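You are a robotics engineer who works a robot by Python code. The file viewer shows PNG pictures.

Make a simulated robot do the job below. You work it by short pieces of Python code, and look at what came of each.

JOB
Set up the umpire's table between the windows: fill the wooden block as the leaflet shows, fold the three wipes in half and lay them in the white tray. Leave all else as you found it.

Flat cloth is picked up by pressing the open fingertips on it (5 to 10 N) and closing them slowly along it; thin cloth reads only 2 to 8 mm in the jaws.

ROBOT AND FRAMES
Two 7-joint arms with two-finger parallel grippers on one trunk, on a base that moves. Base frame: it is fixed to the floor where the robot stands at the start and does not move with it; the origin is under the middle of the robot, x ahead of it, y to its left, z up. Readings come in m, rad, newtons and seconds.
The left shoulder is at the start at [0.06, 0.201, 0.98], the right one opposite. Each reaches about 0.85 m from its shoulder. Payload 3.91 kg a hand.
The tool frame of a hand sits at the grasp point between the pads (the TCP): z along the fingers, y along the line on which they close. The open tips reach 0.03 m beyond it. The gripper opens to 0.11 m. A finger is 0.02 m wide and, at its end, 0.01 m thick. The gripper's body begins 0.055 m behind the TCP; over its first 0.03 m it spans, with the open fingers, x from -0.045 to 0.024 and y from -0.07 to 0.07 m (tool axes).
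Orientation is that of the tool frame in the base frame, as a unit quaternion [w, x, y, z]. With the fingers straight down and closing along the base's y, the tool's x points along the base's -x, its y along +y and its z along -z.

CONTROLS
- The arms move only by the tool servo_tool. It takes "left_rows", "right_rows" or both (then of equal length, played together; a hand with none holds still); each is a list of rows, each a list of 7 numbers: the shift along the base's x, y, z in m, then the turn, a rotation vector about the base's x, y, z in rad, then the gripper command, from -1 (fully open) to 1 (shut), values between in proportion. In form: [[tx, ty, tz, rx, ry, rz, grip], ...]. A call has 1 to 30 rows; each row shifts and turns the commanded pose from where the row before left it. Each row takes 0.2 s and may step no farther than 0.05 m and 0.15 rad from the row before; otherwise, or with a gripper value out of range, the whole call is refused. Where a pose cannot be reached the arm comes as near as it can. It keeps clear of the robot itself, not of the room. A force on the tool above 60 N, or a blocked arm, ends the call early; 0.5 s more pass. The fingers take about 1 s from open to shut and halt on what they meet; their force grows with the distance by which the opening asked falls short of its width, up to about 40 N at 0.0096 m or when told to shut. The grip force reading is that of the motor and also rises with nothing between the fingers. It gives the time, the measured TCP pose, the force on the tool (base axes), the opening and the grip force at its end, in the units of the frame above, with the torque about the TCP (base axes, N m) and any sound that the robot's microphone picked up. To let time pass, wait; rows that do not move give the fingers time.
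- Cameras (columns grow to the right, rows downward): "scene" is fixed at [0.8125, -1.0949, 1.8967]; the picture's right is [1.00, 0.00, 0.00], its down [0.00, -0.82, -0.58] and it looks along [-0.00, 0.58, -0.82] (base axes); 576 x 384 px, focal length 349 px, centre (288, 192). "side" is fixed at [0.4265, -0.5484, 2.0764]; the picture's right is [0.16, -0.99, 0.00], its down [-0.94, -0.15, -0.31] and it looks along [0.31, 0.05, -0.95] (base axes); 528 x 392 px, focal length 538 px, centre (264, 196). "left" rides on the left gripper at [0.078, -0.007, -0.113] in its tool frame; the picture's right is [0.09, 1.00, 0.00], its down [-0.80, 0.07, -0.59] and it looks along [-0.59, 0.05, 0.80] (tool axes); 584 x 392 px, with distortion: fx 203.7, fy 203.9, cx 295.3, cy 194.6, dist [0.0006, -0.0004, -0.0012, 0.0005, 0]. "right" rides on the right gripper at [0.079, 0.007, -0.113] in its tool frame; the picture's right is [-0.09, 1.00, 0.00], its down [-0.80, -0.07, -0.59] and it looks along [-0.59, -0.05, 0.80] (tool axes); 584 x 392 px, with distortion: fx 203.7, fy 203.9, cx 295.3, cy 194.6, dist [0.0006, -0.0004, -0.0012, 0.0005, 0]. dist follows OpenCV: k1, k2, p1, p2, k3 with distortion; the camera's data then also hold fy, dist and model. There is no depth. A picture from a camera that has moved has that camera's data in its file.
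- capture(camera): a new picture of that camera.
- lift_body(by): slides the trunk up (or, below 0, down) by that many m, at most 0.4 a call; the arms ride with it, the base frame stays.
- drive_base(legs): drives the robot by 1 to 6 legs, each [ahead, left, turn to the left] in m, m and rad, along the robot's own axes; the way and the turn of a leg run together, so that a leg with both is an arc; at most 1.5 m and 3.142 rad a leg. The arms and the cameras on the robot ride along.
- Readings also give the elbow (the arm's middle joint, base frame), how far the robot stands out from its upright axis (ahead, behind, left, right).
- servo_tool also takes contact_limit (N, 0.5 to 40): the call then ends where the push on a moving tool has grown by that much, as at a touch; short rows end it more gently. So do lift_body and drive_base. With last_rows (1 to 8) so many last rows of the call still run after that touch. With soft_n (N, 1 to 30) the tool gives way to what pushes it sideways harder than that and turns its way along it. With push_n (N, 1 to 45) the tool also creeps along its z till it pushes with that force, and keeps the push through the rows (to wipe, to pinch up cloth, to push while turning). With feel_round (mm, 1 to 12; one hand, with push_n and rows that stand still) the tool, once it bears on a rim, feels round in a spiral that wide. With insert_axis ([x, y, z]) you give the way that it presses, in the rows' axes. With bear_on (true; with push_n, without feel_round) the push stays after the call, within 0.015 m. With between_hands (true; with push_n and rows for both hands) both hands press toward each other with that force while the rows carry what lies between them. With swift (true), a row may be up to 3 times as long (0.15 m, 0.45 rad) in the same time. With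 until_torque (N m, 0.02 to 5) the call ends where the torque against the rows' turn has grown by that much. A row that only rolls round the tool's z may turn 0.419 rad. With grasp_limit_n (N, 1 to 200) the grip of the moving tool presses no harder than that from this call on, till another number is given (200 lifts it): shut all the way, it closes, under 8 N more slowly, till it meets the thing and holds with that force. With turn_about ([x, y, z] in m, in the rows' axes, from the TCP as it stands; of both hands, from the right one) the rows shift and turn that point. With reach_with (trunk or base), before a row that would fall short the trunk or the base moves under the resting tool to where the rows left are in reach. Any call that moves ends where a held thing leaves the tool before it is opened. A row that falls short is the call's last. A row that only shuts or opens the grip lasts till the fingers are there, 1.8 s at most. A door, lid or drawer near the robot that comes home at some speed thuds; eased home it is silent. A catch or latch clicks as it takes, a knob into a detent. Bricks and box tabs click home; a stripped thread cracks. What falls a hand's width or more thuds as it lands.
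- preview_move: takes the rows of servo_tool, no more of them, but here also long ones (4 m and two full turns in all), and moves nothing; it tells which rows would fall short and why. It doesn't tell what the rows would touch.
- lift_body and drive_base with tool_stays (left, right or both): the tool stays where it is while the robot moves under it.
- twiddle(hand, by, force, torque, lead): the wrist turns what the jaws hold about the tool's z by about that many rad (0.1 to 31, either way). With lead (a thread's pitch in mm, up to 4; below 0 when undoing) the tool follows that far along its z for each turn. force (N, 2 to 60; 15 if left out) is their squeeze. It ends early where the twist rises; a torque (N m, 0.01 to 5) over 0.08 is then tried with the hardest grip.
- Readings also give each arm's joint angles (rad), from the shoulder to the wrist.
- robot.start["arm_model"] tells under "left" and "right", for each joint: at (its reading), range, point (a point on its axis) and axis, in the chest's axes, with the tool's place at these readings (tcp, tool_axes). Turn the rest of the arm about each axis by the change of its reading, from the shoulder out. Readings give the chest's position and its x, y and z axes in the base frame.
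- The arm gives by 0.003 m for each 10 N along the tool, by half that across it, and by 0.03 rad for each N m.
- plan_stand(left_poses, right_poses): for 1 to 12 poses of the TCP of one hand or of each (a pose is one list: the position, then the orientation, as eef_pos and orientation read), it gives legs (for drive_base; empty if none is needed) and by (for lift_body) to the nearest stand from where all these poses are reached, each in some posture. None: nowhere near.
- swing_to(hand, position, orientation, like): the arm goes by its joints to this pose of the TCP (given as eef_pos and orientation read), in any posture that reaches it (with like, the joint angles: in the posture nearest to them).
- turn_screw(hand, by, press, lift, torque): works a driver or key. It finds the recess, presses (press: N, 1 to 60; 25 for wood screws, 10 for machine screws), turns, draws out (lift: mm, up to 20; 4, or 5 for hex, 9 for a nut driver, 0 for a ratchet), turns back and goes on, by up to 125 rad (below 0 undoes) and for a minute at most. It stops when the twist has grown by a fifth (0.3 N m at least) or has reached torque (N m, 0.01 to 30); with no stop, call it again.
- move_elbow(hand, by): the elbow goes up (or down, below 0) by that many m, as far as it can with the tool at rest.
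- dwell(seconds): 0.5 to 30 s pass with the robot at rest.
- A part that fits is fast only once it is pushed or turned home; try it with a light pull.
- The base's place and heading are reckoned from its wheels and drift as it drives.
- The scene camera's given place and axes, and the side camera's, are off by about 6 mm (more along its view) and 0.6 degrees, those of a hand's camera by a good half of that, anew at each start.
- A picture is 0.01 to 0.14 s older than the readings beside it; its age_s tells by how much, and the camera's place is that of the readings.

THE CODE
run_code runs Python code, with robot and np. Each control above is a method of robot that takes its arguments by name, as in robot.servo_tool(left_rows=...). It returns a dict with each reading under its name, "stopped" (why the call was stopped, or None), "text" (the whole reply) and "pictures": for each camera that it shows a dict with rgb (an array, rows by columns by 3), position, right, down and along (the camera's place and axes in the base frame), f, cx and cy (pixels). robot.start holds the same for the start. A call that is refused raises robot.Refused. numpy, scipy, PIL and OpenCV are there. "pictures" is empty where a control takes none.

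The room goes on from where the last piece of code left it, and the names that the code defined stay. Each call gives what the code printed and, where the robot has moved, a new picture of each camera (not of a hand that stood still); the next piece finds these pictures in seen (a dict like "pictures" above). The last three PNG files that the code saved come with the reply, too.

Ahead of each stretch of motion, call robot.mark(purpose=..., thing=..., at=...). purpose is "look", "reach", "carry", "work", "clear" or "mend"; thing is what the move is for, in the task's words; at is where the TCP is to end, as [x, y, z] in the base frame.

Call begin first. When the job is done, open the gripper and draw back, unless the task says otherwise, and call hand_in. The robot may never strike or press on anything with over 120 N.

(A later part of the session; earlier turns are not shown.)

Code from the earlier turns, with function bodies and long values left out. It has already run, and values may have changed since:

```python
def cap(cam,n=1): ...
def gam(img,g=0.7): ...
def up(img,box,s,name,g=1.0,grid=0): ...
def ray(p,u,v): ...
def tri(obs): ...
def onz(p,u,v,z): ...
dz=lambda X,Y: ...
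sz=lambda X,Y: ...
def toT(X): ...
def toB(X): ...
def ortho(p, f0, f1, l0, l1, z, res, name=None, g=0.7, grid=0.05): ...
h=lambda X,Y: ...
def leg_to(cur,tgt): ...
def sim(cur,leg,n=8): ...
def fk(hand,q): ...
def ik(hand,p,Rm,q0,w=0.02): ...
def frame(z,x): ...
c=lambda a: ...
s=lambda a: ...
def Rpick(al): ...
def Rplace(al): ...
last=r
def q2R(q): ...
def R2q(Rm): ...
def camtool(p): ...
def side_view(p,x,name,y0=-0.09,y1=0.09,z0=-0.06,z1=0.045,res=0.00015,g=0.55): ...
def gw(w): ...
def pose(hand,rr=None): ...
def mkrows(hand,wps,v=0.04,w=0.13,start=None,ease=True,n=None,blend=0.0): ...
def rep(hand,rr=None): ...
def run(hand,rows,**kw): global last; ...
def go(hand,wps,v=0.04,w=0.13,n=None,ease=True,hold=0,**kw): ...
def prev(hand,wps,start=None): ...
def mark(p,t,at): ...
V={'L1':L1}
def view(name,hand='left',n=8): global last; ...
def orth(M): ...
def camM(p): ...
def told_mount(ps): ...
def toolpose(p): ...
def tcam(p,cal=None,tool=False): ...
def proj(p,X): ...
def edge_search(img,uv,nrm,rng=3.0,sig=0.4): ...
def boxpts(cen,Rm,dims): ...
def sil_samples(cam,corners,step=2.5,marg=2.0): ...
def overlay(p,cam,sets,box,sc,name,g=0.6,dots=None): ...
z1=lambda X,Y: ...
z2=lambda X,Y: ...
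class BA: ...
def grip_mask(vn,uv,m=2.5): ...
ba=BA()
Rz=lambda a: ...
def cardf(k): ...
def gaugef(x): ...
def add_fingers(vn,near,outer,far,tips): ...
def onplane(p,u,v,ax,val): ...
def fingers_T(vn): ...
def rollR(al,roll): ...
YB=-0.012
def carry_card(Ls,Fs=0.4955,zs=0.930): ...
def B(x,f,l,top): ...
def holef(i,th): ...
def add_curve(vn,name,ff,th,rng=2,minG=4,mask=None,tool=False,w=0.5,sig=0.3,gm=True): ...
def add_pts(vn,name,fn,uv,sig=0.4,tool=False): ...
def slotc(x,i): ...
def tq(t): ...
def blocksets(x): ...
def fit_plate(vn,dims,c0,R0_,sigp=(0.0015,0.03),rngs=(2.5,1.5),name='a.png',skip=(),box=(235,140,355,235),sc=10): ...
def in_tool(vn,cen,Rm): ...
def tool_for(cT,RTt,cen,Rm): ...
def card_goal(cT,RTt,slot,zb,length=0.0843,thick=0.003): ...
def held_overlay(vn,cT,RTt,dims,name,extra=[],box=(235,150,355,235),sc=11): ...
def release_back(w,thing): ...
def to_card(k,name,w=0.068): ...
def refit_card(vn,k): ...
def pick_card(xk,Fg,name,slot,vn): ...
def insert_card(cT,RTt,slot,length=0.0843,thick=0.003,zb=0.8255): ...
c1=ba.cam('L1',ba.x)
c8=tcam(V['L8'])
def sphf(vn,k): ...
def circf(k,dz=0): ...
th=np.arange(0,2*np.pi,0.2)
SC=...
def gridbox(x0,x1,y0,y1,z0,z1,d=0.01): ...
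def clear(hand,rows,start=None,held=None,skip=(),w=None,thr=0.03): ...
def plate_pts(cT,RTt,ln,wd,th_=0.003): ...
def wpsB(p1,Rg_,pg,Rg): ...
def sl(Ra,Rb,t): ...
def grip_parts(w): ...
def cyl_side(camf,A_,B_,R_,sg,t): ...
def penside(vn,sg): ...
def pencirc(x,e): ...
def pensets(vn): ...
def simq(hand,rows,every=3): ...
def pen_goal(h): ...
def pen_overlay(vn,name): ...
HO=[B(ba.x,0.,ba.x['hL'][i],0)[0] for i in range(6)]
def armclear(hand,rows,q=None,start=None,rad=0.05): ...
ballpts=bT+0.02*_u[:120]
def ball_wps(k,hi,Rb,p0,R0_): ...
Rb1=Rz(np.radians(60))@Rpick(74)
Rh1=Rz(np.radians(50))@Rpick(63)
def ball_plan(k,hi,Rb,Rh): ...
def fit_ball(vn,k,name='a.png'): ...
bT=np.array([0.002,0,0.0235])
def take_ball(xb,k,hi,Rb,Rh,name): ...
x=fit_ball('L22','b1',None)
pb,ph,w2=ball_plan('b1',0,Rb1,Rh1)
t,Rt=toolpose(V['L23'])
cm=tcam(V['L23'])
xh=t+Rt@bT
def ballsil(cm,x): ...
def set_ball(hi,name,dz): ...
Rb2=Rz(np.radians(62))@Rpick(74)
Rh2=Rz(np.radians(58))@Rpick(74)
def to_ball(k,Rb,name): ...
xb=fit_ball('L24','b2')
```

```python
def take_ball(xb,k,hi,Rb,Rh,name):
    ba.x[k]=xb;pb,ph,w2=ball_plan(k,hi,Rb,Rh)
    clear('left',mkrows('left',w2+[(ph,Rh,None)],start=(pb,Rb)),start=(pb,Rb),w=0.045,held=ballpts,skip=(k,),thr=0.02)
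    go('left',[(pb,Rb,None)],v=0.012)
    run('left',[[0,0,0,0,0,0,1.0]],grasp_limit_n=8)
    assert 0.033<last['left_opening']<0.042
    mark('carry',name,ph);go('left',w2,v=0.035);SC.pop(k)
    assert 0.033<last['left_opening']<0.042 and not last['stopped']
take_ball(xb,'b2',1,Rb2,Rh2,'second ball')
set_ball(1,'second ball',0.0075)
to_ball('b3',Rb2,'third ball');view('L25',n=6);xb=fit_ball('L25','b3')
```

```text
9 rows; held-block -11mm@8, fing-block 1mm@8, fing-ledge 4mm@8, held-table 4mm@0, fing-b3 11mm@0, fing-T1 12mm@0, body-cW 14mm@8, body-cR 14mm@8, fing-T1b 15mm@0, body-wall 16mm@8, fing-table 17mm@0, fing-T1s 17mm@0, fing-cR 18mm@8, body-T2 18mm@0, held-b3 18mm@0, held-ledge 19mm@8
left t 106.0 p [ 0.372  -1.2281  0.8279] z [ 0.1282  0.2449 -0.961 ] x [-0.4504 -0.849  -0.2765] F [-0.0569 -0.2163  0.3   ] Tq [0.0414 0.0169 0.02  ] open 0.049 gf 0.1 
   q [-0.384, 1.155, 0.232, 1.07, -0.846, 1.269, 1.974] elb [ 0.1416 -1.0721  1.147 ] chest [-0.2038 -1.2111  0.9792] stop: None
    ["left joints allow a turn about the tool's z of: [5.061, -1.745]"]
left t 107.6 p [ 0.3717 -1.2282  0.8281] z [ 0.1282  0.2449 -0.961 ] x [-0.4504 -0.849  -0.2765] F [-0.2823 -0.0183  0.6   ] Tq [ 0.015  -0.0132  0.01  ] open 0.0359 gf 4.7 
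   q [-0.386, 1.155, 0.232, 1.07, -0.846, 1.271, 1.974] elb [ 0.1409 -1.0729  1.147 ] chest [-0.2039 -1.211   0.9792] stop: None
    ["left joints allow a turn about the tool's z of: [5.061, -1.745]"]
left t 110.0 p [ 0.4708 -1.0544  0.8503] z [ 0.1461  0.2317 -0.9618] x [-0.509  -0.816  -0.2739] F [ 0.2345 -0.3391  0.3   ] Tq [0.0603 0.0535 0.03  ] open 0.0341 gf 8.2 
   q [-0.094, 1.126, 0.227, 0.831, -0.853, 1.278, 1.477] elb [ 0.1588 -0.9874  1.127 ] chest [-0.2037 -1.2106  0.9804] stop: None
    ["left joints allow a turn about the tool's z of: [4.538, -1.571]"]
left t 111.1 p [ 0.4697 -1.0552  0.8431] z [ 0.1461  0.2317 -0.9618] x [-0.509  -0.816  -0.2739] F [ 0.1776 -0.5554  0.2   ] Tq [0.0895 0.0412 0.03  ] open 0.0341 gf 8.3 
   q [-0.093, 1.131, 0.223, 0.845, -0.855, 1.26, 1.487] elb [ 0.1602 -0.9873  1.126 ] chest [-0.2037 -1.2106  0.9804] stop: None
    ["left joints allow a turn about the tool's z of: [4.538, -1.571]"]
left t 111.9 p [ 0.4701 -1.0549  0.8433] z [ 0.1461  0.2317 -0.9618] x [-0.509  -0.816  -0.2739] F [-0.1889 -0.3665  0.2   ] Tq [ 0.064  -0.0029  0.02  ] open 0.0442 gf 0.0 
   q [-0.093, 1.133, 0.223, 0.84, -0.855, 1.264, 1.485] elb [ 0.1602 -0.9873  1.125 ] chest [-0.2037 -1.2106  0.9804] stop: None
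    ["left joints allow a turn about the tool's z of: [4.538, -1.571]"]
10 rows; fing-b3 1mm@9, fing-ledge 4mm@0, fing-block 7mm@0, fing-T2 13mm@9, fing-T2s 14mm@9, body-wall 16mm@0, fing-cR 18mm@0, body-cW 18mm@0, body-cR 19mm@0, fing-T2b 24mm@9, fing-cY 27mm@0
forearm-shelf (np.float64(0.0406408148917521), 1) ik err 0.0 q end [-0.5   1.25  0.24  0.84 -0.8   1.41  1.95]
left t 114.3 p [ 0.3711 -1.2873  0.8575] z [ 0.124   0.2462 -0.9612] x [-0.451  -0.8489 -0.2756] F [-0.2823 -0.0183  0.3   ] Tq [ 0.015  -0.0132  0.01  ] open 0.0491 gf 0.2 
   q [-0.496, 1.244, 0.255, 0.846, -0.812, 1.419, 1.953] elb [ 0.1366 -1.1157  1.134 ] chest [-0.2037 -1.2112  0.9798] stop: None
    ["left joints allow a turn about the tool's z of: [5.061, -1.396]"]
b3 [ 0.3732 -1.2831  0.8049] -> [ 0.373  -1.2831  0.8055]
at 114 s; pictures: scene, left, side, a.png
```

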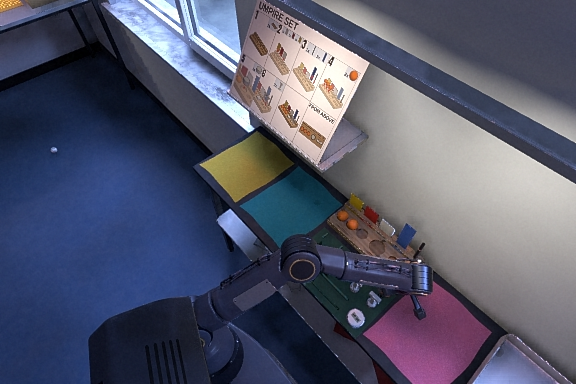

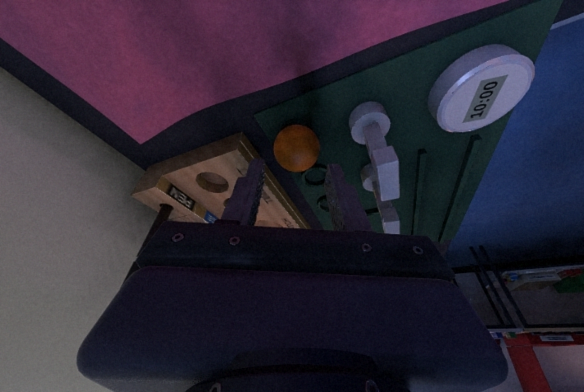

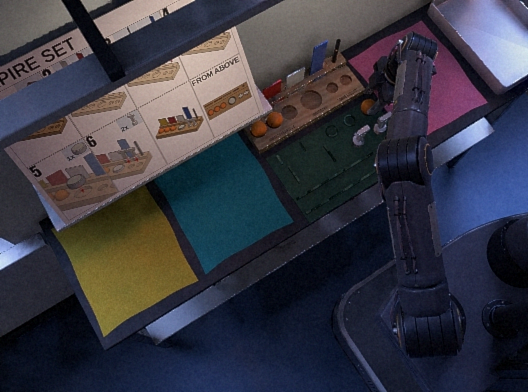

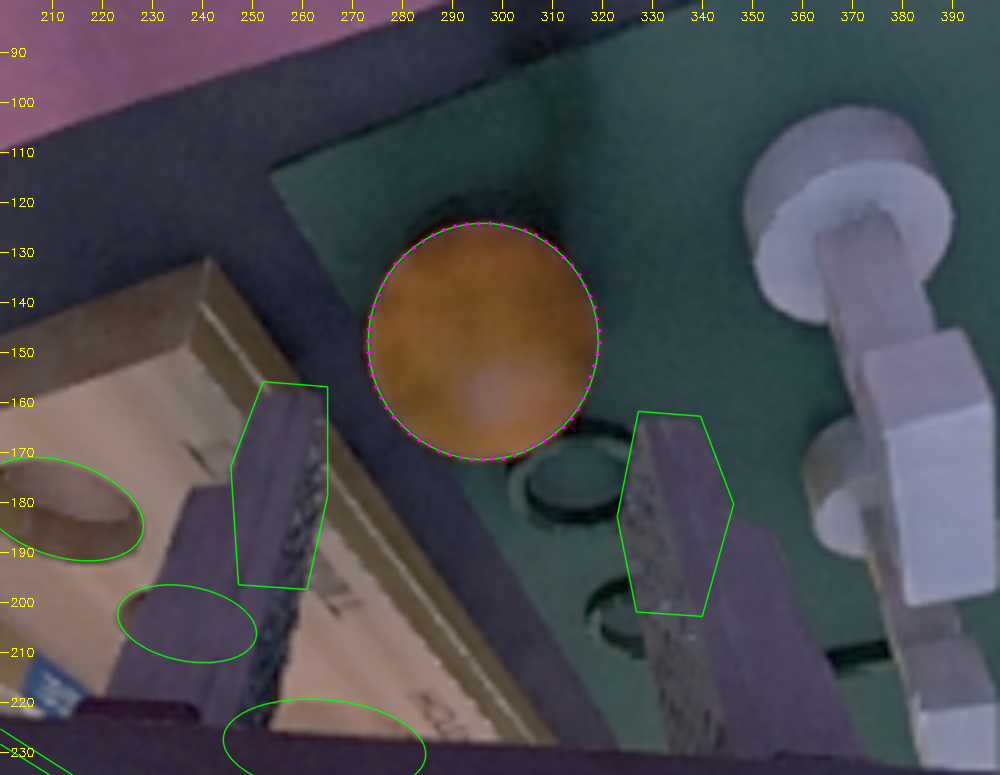

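```python
take_ball(xb,'b3',2,Rb2,Rh2,'third ball')
set_ball(2,'third ball',0.0075)
for i in range(3): SC['ball%d'%i]=(HO[i][0]-0.02,HO[i][0]+0.02,HO[i][1]-0.02,HO[i][1]+0.02,0.8,0.838)
a_=onz(c1,208.7,38.2,0.8063);b_=onz(c1,238.3,46.8,0.8063);wyaw=np.arctan2((b_-a_)[1],(b_-a_)[0])-np.pi/2;print(np.degrees(wyaw))
ba.par('wt',[0.2378,-1.2736,0.8058,0.0275],[0.002,0.002,0.002,0.001]);ba.par('dv_L25',np.zeros(6),[0.0007]*3+[0.0015]*3)
for rg in(2,1.2):
    dots={}
    for vn in('L1','L2','L8','L11','L25'):
        cm=ba.cam(vn,ba.x);dd=cm['position'][:2]-ba.x['wt'][:2];a0=np.arctan2(dd[1],dd[0])
        dots[vn]=add_curve(vn,'wt',circf('wt'),a0+np.pi+np.linspace(-1.4,1.4,24),rg,minG=6,w=0.4)
    ba.solve(free=['wt'],verbose=False)
print(ba.x['wt'],ba.sd['wt'])
overlay(V['L25'],ba.cam('L25',ba.x),[(circf('wt')(th)(ba.x),False),(circf('wt')(th)(ba.x)-[0,0,0.02],False)],(415,30,550,145),7,'a.png',dots=dots['L25'])
overlay(V['L8'],c8,[(circf('wt')(th)(ba.x),False),(circf('wt')(th)(ba.x)-[0,0,0.02],False)],(25,110,140,185),8,'b.png',dots=dots['L8'])
```

```text
9 rows; held-block -11mm@8, fing-block 1mm@8, held-table 4mm@0, fing-ledge 4mm@8, fing-T2 12mm@0, fing-T2s 13mm@0, body-cW 13mm@8, fing-T2b 15mm@0, body-wall 17mm@8, fing-table 17mm@0, fing-cR 18mm@8, body-T2 19mm@0, fing-cW 19mm@8, held-ledge 20mm@8
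left t 115.5 p [ 0.3707 -1.2875  0.8284] z [ 0.1359  0.2462 -0.9596] x [-0.4489 -0.8482 -0.2812] F [ 0.0274 -0.4234  0.4   ] Tq [0.0687 0.0328 0.02  ] open 0.0491 gf 0.1 
   q [-0.489, 1.276, 0.234, 0.881, -0.822, 1.351, 1.984] elb [ 0.1404 -1.119   1.124 ] chest [-0.2038 -1.2113  0.9798] stop: None
    ["left joints allow a turn about the tool's z of: [5.061, -1.047]"]
left t 117.8 p [ 0.3709 -1.2874  0.8291] z [ 0.1329  0.2418 -0.9612] x [-0.4497 -0.8495 -0.2759] F [-0.0569 -0.2163  0.6   ] Tq [0.0264 0.0301 0.02  ] open 0.0347 gf 6.2 
   q [-0.487, 1.274, 0.236, 0.88, -0.817, 1.353, 1.979] elb [ 0.141  -1.1182  1.125 ] chest [-0.2038 -1.2113  0.9798] stop: None
    ["left joints allow a turn about the tool's z of: [5.061, -1.047]"]
left t 120.2 p [ 0.4694 -1.1011  0.8497] z [ 0.1448  0.2393 -0.9601] x [-0.5087 -0.8142 -0.2797] F [-0.1889 -0.3665  0.3   ] Tq [0.0631 0.0112 0.02  ] open 0.0341 gf 8.7 
   q [-0.182, 1.183, 0.213, 0.766, -0.841, 1.319, 1.525] elb [ 0.163 -1.019  1.119] chest [-0.2036 -1.2108  0.9792] stop: None
    ["left joints allow a turn about the tool's z of: [4.538, -1.571]"]
left t 121.3 p [ 0.4695 -1.1017  0.8422] z [ 0.1445  0.2412 -0.9596] x [-0.5086 -0.8138 -0.2812] F [-0.1229 -0.2914  0.5   ] Tq [0.0489 0.0103 0.02  ] open 0.0341 gf 8.3 
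   q [-0.18, 1.192, 0.208, 0.77, -0.841, 1.307, 1.531] elb [ 0.1645 -1.0204  1.116 ] chest [-0.2036 -1.2108  0.9792] stop: None
    ["left joints allow a turn about the tool's z of: [4.538, -1.571]"]
left t 122.5 p [ 0.4694 -1.1017  0.8428] z [ 0.1496  0.2341 -0.9606] x [-0.5082 -0.8152 -0.2778] F [ 0.0091 -0.1411  0.3   ] Tq [0.0339 0.0235 0.02  ] open 0.0442 gf 0.0 
   q [-0.176, 1.187, 0.209, 0.782, -0.841, 1.299, 1.536] elb [ 0.1636 -1.0183  1.117 ] chest [-0.2036 -1.2107  0.9792] stop: None
    ["left joints allow a turn about the tool's z of: [4.538, -1.571]"]
-8.828834240858514
[ 0.2378 -1.2737  0.8051  0.0267] [0.0001 0.0002 0.0002 0.0002]
at 123 s; pictures: scene, left, side, a.png, b.png
```

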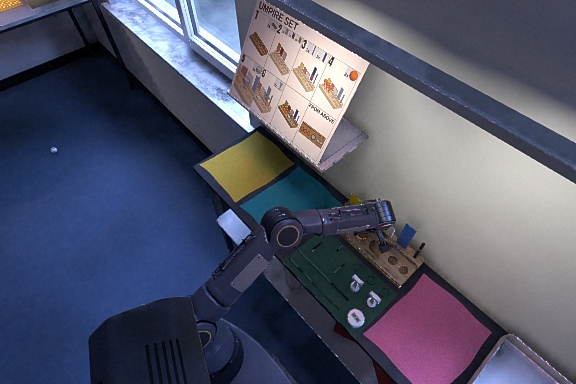

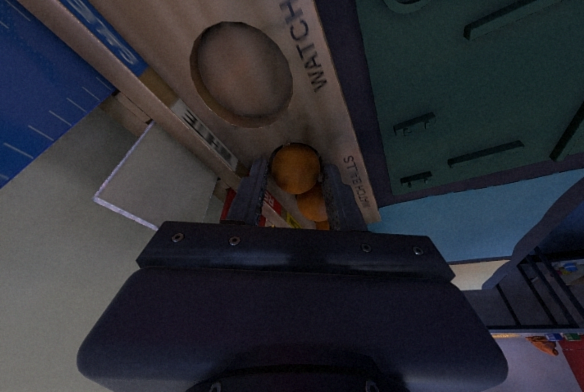

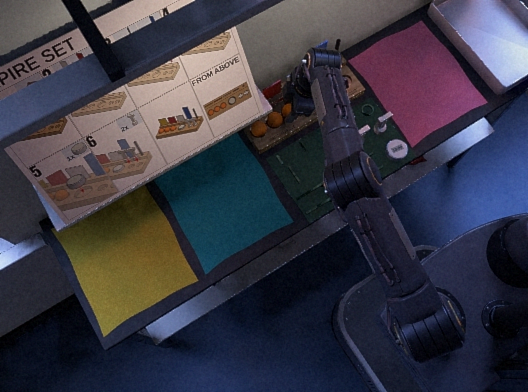

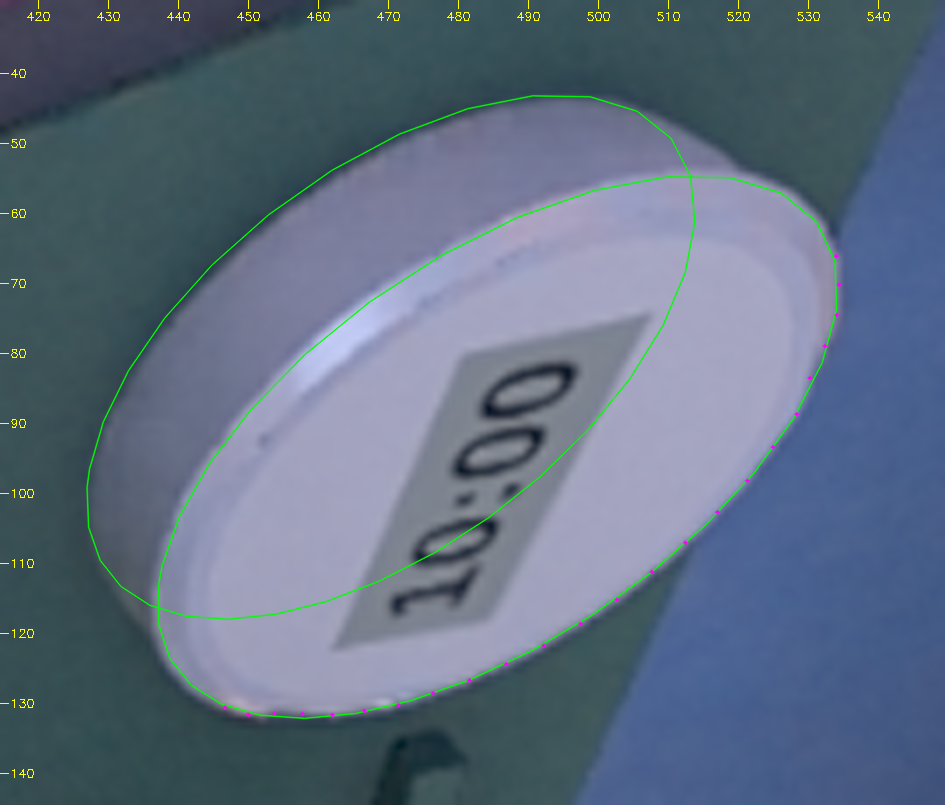

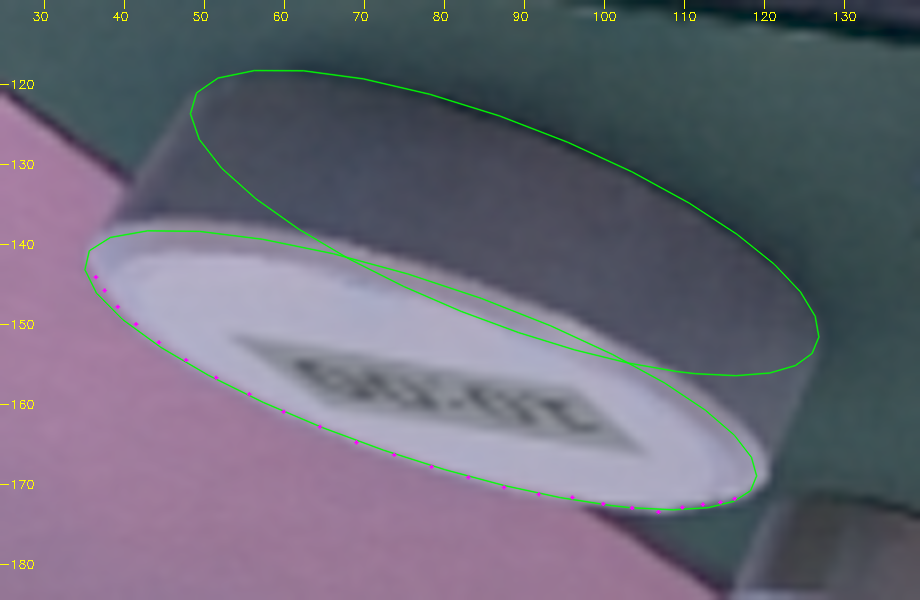

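```python
aw=78;Rw=Rz(wyaw)@Rpick(aw);Rwh=Rz(YB)@Rpick(aw)
wT=np.array([0.001,0,0.0225])   # centre of the watch's top in the tool frame
pw=np.array([0.2377,-1.2737,0.805])-Rw@wT;print(pw,'lowest',pw[2]-0.03*s(aw)-0.01*c(aw))
p0,R0_=pose('left')
wW=[(p0+[-0.002,-0.002,0.028],R0_,None,0.015),([0.39,-1.16,0.915],sl(R0_,Rw,0.4),gw(0.06)),([0.27,-1.25,0.91],sl(R0_,Rw,0.9),gw(0.07)),(pw+[-0.005,0,0.055],Rw,None),(pw+[-0.002,0,0.025],Rw,None)]
rows=mkrows('left',wW);clear('left',mkrows('left',wW+[(pw,Rw,None)]));print(robot.preview_move(left_rows=rows)['text'])
wpts=np.vstack([np.stack([0.027*np.cos(th),0.027*np.sin(th),z+0*th],1) for z in(0,-0.01,-0.02)])@Rw+wT
pwh=HO[3]+[0,0,0.0015+0.02]-Rwh@wT
wX=[(pw+[0,0,0.03],Rw,None,0.02),([0.25,-1.255,0.925],sl(Rw,Rwh,0.3),None),([0.35,-1.205,0.93],sl(Rw,Rwh,0.8),None),(pwh+[-0.02,-0.003,0.04],Rwh,None),(pwh+[0,0,0.004],Rwh,None,0.015)]
clear('left',mkrows('left',wX+[(pwh-[0,0,0.009],Rwh,None)],start=(pw,Rw)),start=(pw,Rw),held=wpts,w=0.06,skip=('watch',))
mark('reach','watch',pw);run('left',rows)
view('L26',n=6);overlay(V['L26'],tcam(V['L26']),[(circf('wt')(th)(ba.x),False)]+fingers_T('L26'),(220,100,380,235),6,'a.png')
```

```text
[ 0.234  -1.2731  0.8272] lowest 0.7957926877771366
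14 rows; fing-ball2 -4mm@0, fing-ball1 1mm@0, fing-ledge 5mm@0, fing-watch 5mm@13, fing-block 6mm@0, fing-table 11mm@13, body-wall 17mm@0, body-cW 18mm@0, fing-T2 19mm@9, fing-cR 19mm@0, fing-T1 20mm@8, fing-cW 20mm@0, body-gaugeU 27mm@0, fing-T2s 30mm@9, body-cR 30mm@0
every row is in reach
13 rows; held-block -8mm@12, fing-block 3mm@12, fing-ball2 4mm@12, held-table 5mm@0, held-ledge 13mm@12, fing-table 16mm@0, held-ball2 22mm@12, held-T2 23mm@4, held-T1 24mm@4, body-gaugeU 24mm@12, held-cW 26mm@12, fing-ledge 27mm@12
left t 125.7 p [ 0.232  -1.2738  0.8515] z [ 0.1993 -0.0295 -0.9795] x [-0.9678  0.1507 -0.2015] F [-0.198  -0.2254  0.2   ] Tq [ 0.0433 -0.0114  0.02  ] open 0.0691 gf 0.1 
   q [-0.325, 0.874, 0.489, 1.703, -0.981, 0.953, 1.204] elb [ 0.101  -1.0138  1.212 ] chest [-0.204  -1.211   0.9799] stop: None
    ["left joints allow a turn about the tool's z of: [4.363, -3.316]"]
at 126 s; pictures: scene, left, side, a.png
```

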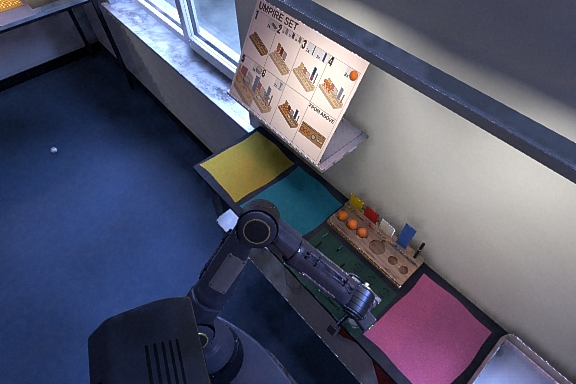

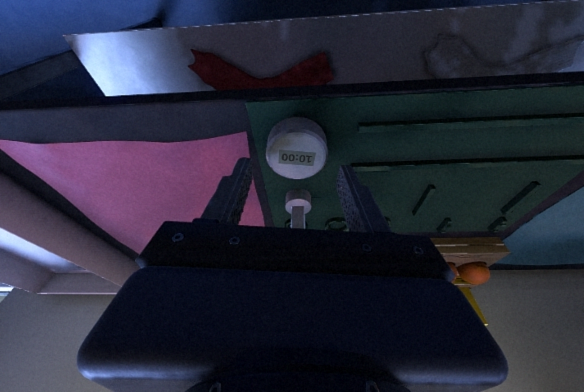

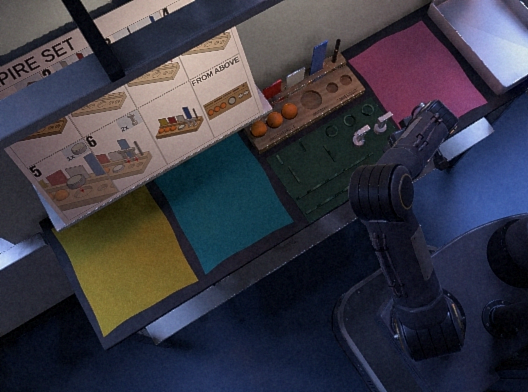

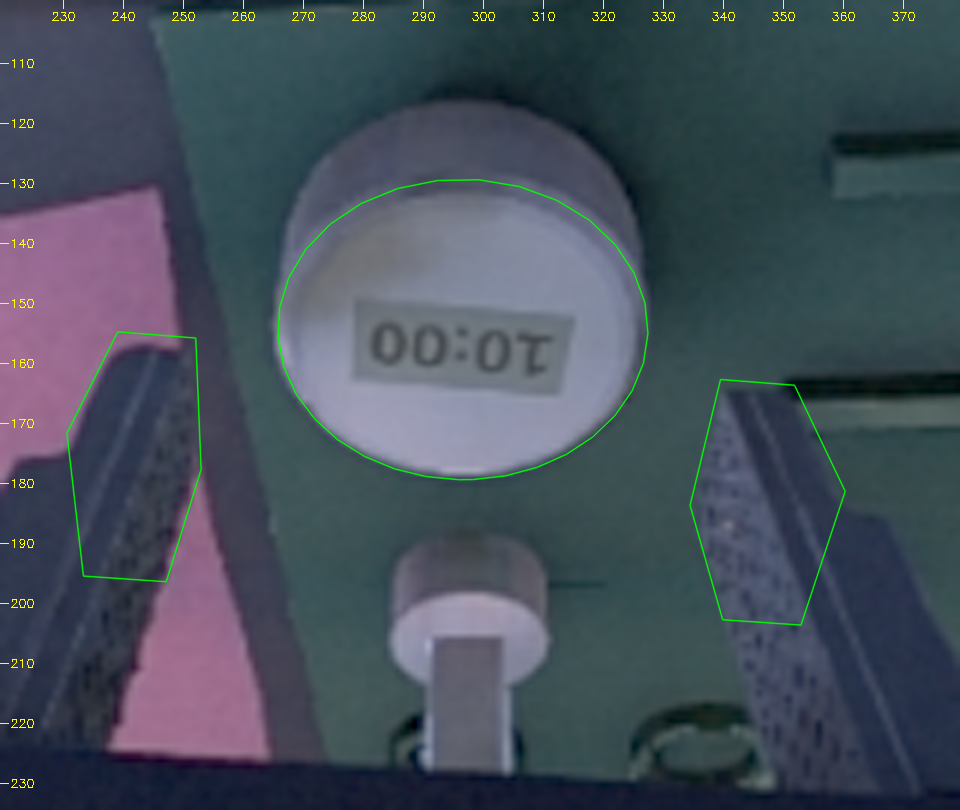

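```python
pw=pw+[-0.0003,-0.0004,0]
go('left',[(pw,Rw,gw(0.063))],v=0.012)
run('left',[[0,0,0,0,0,0,1.0]],grasp_limit_n=20)
assert 0.050<last['left_opening']<0.056
view('L27',n=4);t,Rt=toolpose(V['L27'])
wT=Rt.T@(np.array([0.2374,-1.2741,0.805])-t);wT[1]=0;print(wT)
pwh=HO[3]+[0,0,0.0015+0.02]-Rwh@wT
wX=[(pw+[0,0,0.03],Rw,None,0.02),([0.25,-1.255,0.925],sl(Rw,Rwh,0.3),None),([0.35,-1.205,0.93],sl(Rw,Rwh,0.8),None),(pwh+[-0.02,-0.003,0.04],Rwh,None),(pwh+[0,0,0.004],Rwh,None,0.015)]
mark('carry','watch',pwh-[0,0,0.01]);go('left',wX,v=0.035);SC.pop('watch')
view('L28',n=8)
def disc(vn,cen,rad,Rl): 
    t,Rt=toolpose(V[vn]);return t+(cen+np.stack([rad*np.cos(th),rad*np.sin(th),0*th],1)@Rl.T)@Rt.T
Rl=Rw.T
overlay(V['L28'],tcam(V['L28']),[(holef(i,th)(ba.x),False) for i in range(2,6)]+[(disc('L28',wT,0.027,Rl),False),(disc('L28',wT-Rl[:,2]*0.0195,0.027,Rl),False)],(180,110,400,235),7,'a.png',0.5)
```

```text
left t 126.8 p [ 0.2334 -1.2737  0.828 ] z [ 0.2046 -0.0322 -0.9783] x [-0.9664  0.1522 -0.2071] F [ 0.0091 -0.1411  0.2   ] Tq [0.0348 0.0093 0.02  ] open 0.0631 gf 0.0 
   q [-0.318, 0.918, 0.469, 1.717, -1.038, 0.906, 1.244] elb [ 0.1105 -1.0182  1.201 ] chest [-0.2041 -1.2111  0.9795] stop: None
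    ["left joints allow a turn about the tool's z of: [4.363, -3.316]"]
left t 128.1 p [ 0.2338 -1.2742  0.8279] z [ 0.2056 -0.0349 -0.978 ] x [-0.9662  0.1519 -0.2085] F [ 0.0091 -0.1411  0.2   ] Tq [0.0348 0.0093 0.02  ] open 0.0504 gf 18.6 
   q [-0.318, 0.918, 0.469, 1.717, -1.038, 0.904, 1.244] elb [ 0.1105 -1.0182  1.201 ] chest [-0.2041 -1.2111  0.9794] stop: None
    ["left joints allow a turn about the tool's z of: [4.363, -3.316]"]
[0.0013 0.     0.0231]
left t 131.4 p [ 0.467  -1.1657  0.8561] z [ 0.2115  0.0018 -0.9774] x [-0.9773  0.0127 -0.2115] F [-0.198  -0.2254 -0.7   ] Tq [ 0.0433 -0.0114  0.01  ] open 0.0504 gf 18.3 
   q [-0.115, 1.169, 0.466, 0.846, -0.897, 1.204, 0.599] elb [ 0.1638 -0.9984  1.116 ] chest [-0.2036 -1.2107  0.9795] stop: None
    ["left joints allow a turn about the tool's z of: [3.665, -2.618]"]
at 131 s; pictures: scene, left, side, a.png
```

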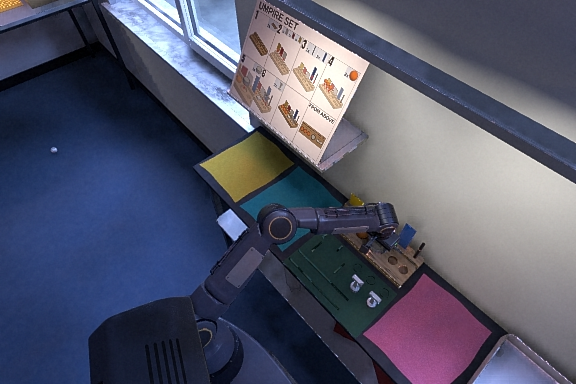

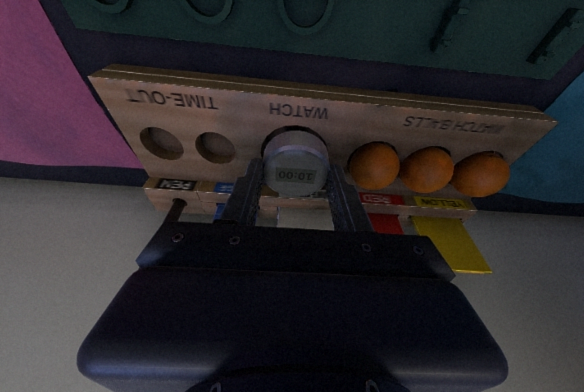

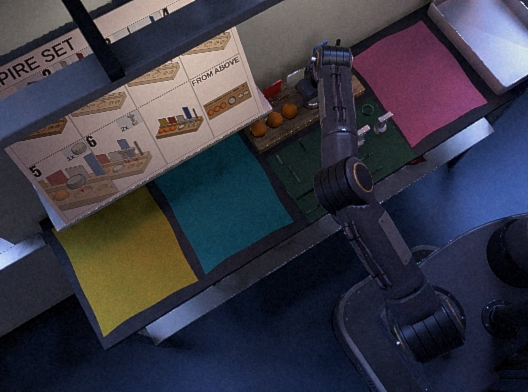

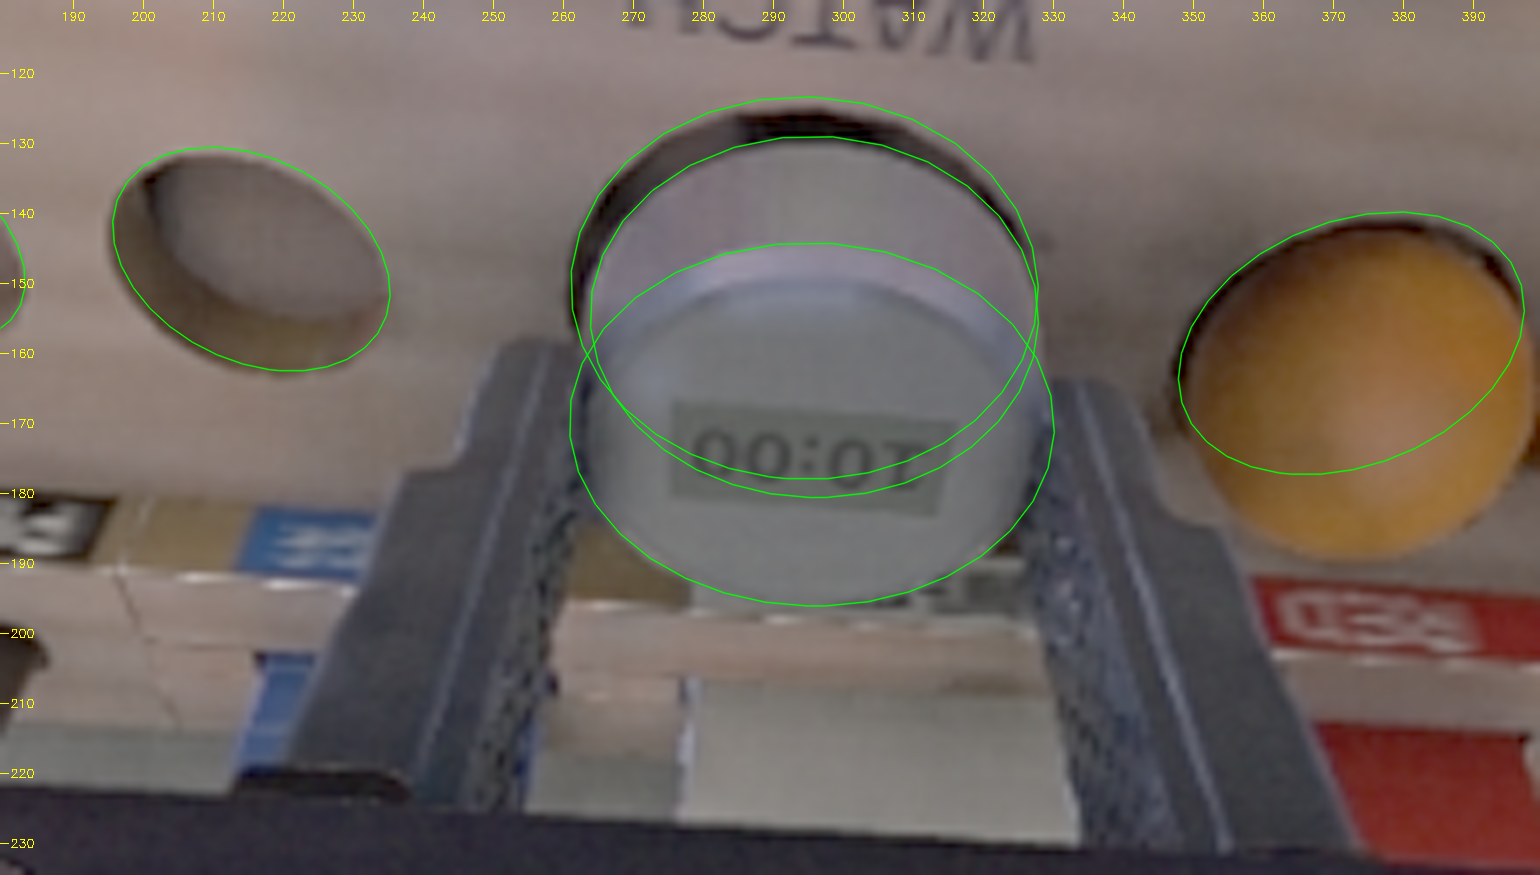

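```python
t,Rt=pose('left');off=HO[3]-(t+Rt@wT);print(off)
go('left',[(t+[off[0]+0.0003,off[1]-0.0002,-0.002],None,None),(t+[off[0]+0.0003,off[1]-0.0002,-0.0145],None,None)],v=0.003,ease=False,contact_limit=3)
view('L29',n=4);up(V['L29'],(180,110,400,235),6,'a.png',0.5,10)
SC['watchP']=(0.444,0.498,-1.194,-1.14,0.8,0.8175)
# grip for the pegs: stem between the pads, under the bar
def peg_pose(F_,L_,zbase,a_,hz,lead,yaw=YB):
    Rr=Rz(yaw)@Rpick(a_);return np.array([F_,L_,zbase+hz])-Rr@np.array([0,0,lead]),Rr
SCb=dict(SC)
for a_,hz,lead in[(35,0.040,0.022),(42,0.036,0.024),(48,0.034,0.025),(55,0.031,0.027)]:
    print('--',a_)
    pp,Rr=peg_pose(0.3122,-1.2065,0.786,a_,hz,lead);clear('left',[[0,0,0,0,0,0,0]],start=(pp,Rr),w=0.014)
    SC['P1']=(0.464,0.477,-1.2532,-1.2142,0.856,0.871);SC['P1s']=(0.464,0.477,-1.24,-1.227,0.8,0.86);SC['P1b']=(0.455,0.485,-1.249,-1.219,0.8,0.8165)
    pp,Rr=peg_pose(0.4702,-1.2337,0.7965,a_,hz,lead);clear('left',[[0,0,0,0,0,0,0]],start=(pp,Rr),w=0.018,skip=('T1','T1s','T1b'))
    pp,Rr=peg_pose(0.4696,-1.2777,0.7965,a_,hz,lead);clear('left',[[0,0,0,0,0,0,0]],start=(pp,Rr),w=0.018,skip=('T1','T1s','T1b','T2','T2s','T2b'))
    SC.clear();SC.update(SCb)
```

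```text
[ 0.0004 -0.0012 -0.025 ]
left t 132.9 p [ 0.4677 -1.1676  0.8413] z [ 0.209   0.0007 -0.9779] x [-0.9778  0.0125 -0.209 ] F [-0.1411 -0.0091 -0.4   ] Tq [ 0.0357 -0.0048  0.01  ] open 0.0504 gf 18.8 
   q [-0.113, 1.19, 0.456, 0.85, -0.901, 1.18, 0.606] elb [ 0.1674 -1.0003  1.11  ] chest [-0.2036 -1.2108  0.9795] stop: None
    ["left joints allow a turn about the tool's z of: [3.665, -2.618]"]
-- 35
1 rows; fing-T1s 0mm@0, fing-T1 3mm@0, fing-T1b 7mm@0, fing-T2 28mm@0, fing-table 28mm@0
1 rows; cam-T2 -3mm@0, fing-P1s 2mm@0, fing-P1 3mm@0, fing-P1b 7mm@0, cam-T2s 7mm@0, cam-T2b 14mm@0, fing-block 15mm@0, fing-watchP 22mm@0, wrist-T2 30mm@0
1 rows; fing-P1 4mm@0, fing-P1b 12mm@0, fing-P1s 14mm@0, fing-block 15mm@0
-- 42
1 rows; fing-T1s 0mm@0, fing-T1 3mm@0, fing-T1b 5mm@0, fing-table 26mm@0, fing-T2 28mm@0
1 rows; cam-T2 -2mm@0, fing-P1s 2mm@0, fing-P1 3mm@0, fing-P1b 5mm@0, cam-T2s 7mm@0, fing-block 13mm@0, fing-watchP 21mm@0
1 rows; fing-P1 4mm@0, fing-P1b 11mm@0, fing-block 13mm@0, fing-P1s 14mm@0
-- 48
1 rows; fing-T1s 0mm@0, fing-T1 3mm@0, fing-T1b 4mm@0, fing-table 25mm@0, fing-T2 28mm@0
1 rows; cam-T2 -3mm@0, fing-P1s 2mm@0, fing-P1 3mm@0, fing-P1b 4mm@0, cam-T2s 8mm@0, fing-block 12mm@0, fing-watchP 21mm@0
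1 rows; fing-P1 3mm@0, fing-P1b 10mm@0, fing-block 12mm@0, fing-P1s 14mm@0
-- 55
1 rows; fing-T1s 0mm@0, fing-T1 3mm@0, fing-T1b 3mm@0, fing-table 24mm@0, fing-T2 28mm@0
1 rows; fing-P1s 2mm@0, fing-P1b 3mm@0, fing-P1 3mm@0, cam-T2 10mm@0, fing-block 11mm@0, fing-watchP 21mm@0, cam-T2s 23mm@0
1 rows; fing-P1 3mm@0, fing-P1b 10mm@0, fing-block 11mm@0, fing-P1s 14mm@0
at 133 s; pictures: scene, left, side, a.png
```

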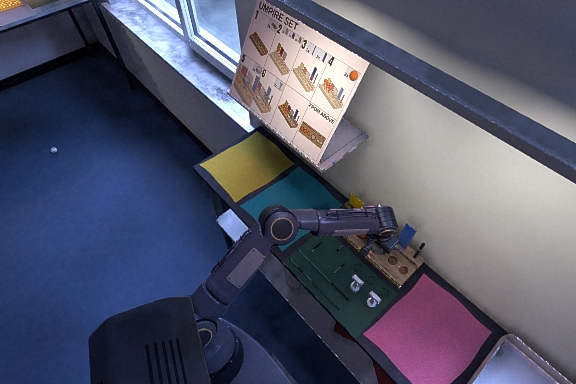

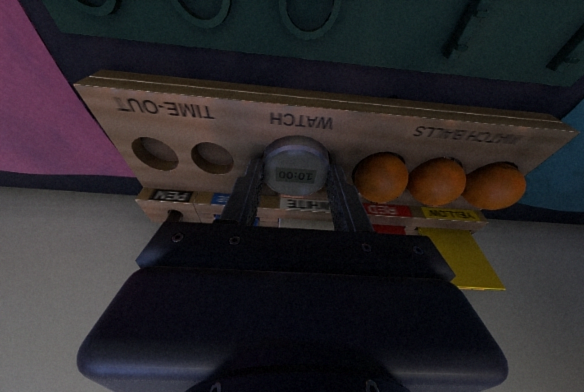

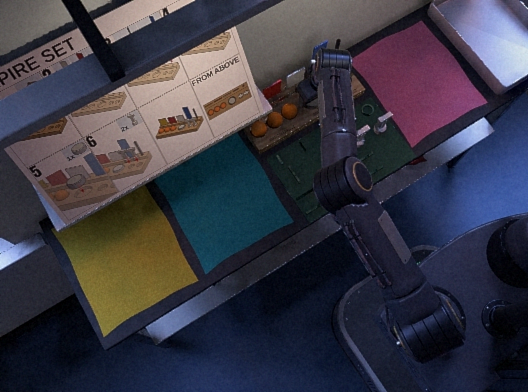

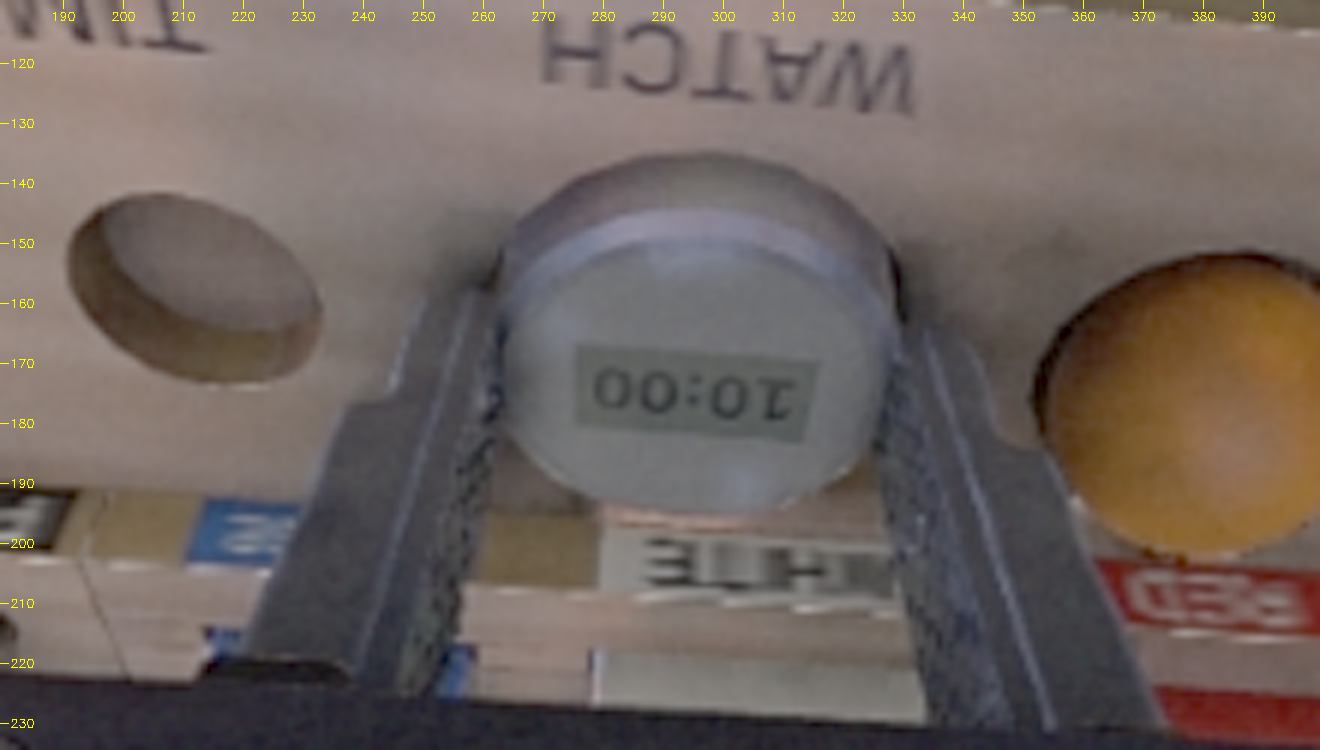

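```python
p0,R0_=pose('left');mark('clear','watch',p0+[0,0,0.03]);run('left',[[0,0,0,0,0,0,gw(0.060)]])
p0,R0_=pose('left')
ap,hz,lead=38,0.0372,0.023
pp,Rr=peg_pose(0.3114,-1.2757,0.786,ap,hz,lead)
wT_=[(p0+[-0.003,0,0.025],R0_,None,0.015),([0.37,-1.21,0.925],sl(R0_,Rr,0.3),gw(0.04)),([0.265,-1.268,0.915],sl(R0_,Rr,0.8),gw(0.028)),(pp+[-0.04,0,0.02],Rr,None),(pp+[-0.025,0,0.003],Rr,None,0.02)]
rows=mkrows('left',wT_);clear('left',mkrows('left',wT_+[(pp,Rr,None)]));tx=robot.preview_move(left_rows=rows)['text'];print(tx);simq('left',rows,4)
```

```text
left t 133.7 p [ 0.468  -1.1675  0.8417] z [ 0.2097  0.0025 -0.9778] x [-0.9777  0.0127 -0.2096] F [0.  0.  0.2] Tq [0.0207 0.0084 0.02  ] open 0.0604 gf 0.2 
   q [-0.113, 1.192, 0.456, 0.846, -0.901, 1.182, 0.604] elb [ 0.1674 -1.0003  1.109 ] chest [-0.2036 -1.2107  0.9795] stop: None
    ["left joints allow a turn about the tool's z of: [3.665, -2.618]"]
12 rows; fing-watchP 3mm@0, fing-T2 4mm@11, fing-T2b 5mm@11, fing-ball2 5mm@0, fing-block 5mm@0, fing-T2s 7mm@11, fing-T1 21mm@11, body-gaugeU 24mm@0, fing-table 26mm@11, fing-ledge 27mm@0
every row is in reach
0 [-0.12  1.19  0.46  0.83 -0.9   1.2   0.6 ] [ 0.167 -1.002  1.111] [ 0.424 -1.168  1.049] 0.0
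4 [-0.2   0.87  0.44  1.35 -1.    1.01  0.97] [ 0.108 -0.984  1.203] [ 0.307 -1.203  1.106] 0.0
8 [-0.55  0.76  0.31  1.92 -1.65  0.92  1.98] [ 0.054 -1.04   1.252] [ 0.117 -1.268  1.048] 0.0
11 [-0.57  0.96  0.24  1.95 -1.99  1.    2.33] [ 0.089 -1.083  1.213] [ 0.107 -1.274  0.967] 0.0
at 134 s; pictures: scene, left, side
```

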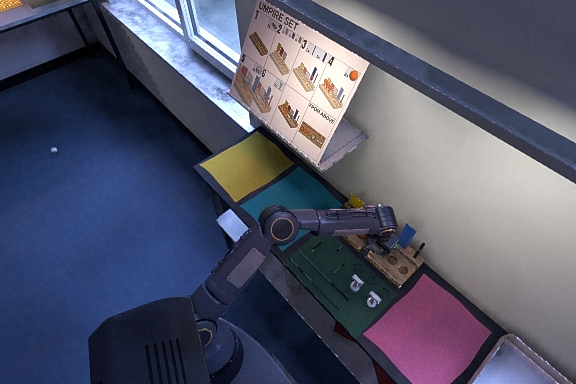

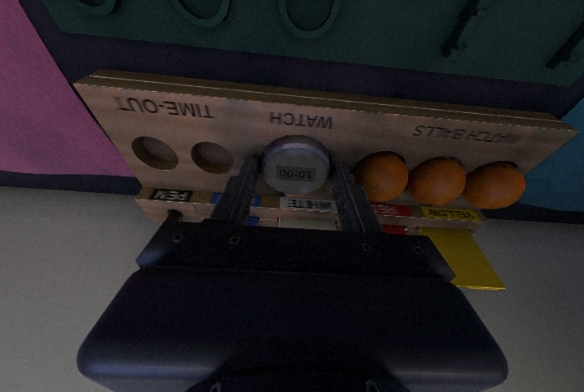

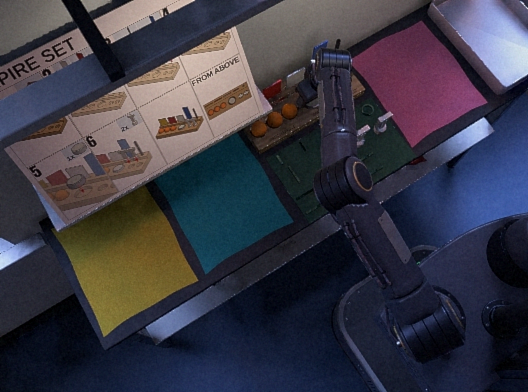

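```python
mark('reach','first time-out peg',pp);run('left',rows)
def peg_sets(F_,L_,zb,yaw=0):
    Rr=Rz(yaw);o=np.array([F_,L_,zb]);cir=lambda z:o+np.stack([0.0145*np.cos(th),0.0145*np.sin(th),z+0*th],1)
    return [(cir(0.02),False),(cir(0.0),False),(boxpts(o+[0,0,0.0405],Rr,[0.012,0.012,0.041]),True),(boxpts(o+[0,0,0.068],Rr,[0.012,0.038,0.014]),True)]
view('L30',n=8);overlay(V['L30'],tcam(V['L30']),peg_sets(0.3114,-1.2757,0.786)+peg_sets(0.3122,-1.2065,0.786)+fingers_T('L30'),(240,100,420,235),8,'a.png',0.5)
```

```text
left t 136.7 p [ 0.2681 -1.2754  0.8407] z [ 0.7895 -0.0139 -0.6136] x [-0.6136  0.0043 -0.7896] F [-0.2071 -0.0843  0.2   ] Tq [0.0405 0.031  0.01  ] open 0.0274 gf 0.1 
   q [-0.616, 0.942, 0.183, 1.96, -1.984, 0.962, 2.363] elb [ 0.0783 -1.0897  1.22  ] chest [-0.2043 -1.2111  0.979 ] stop: None
    ["left joints allow a turn about the tool's z of: [6.283, -0.698]"]
at 137 s; pictures: scene, left, side, a.png
```

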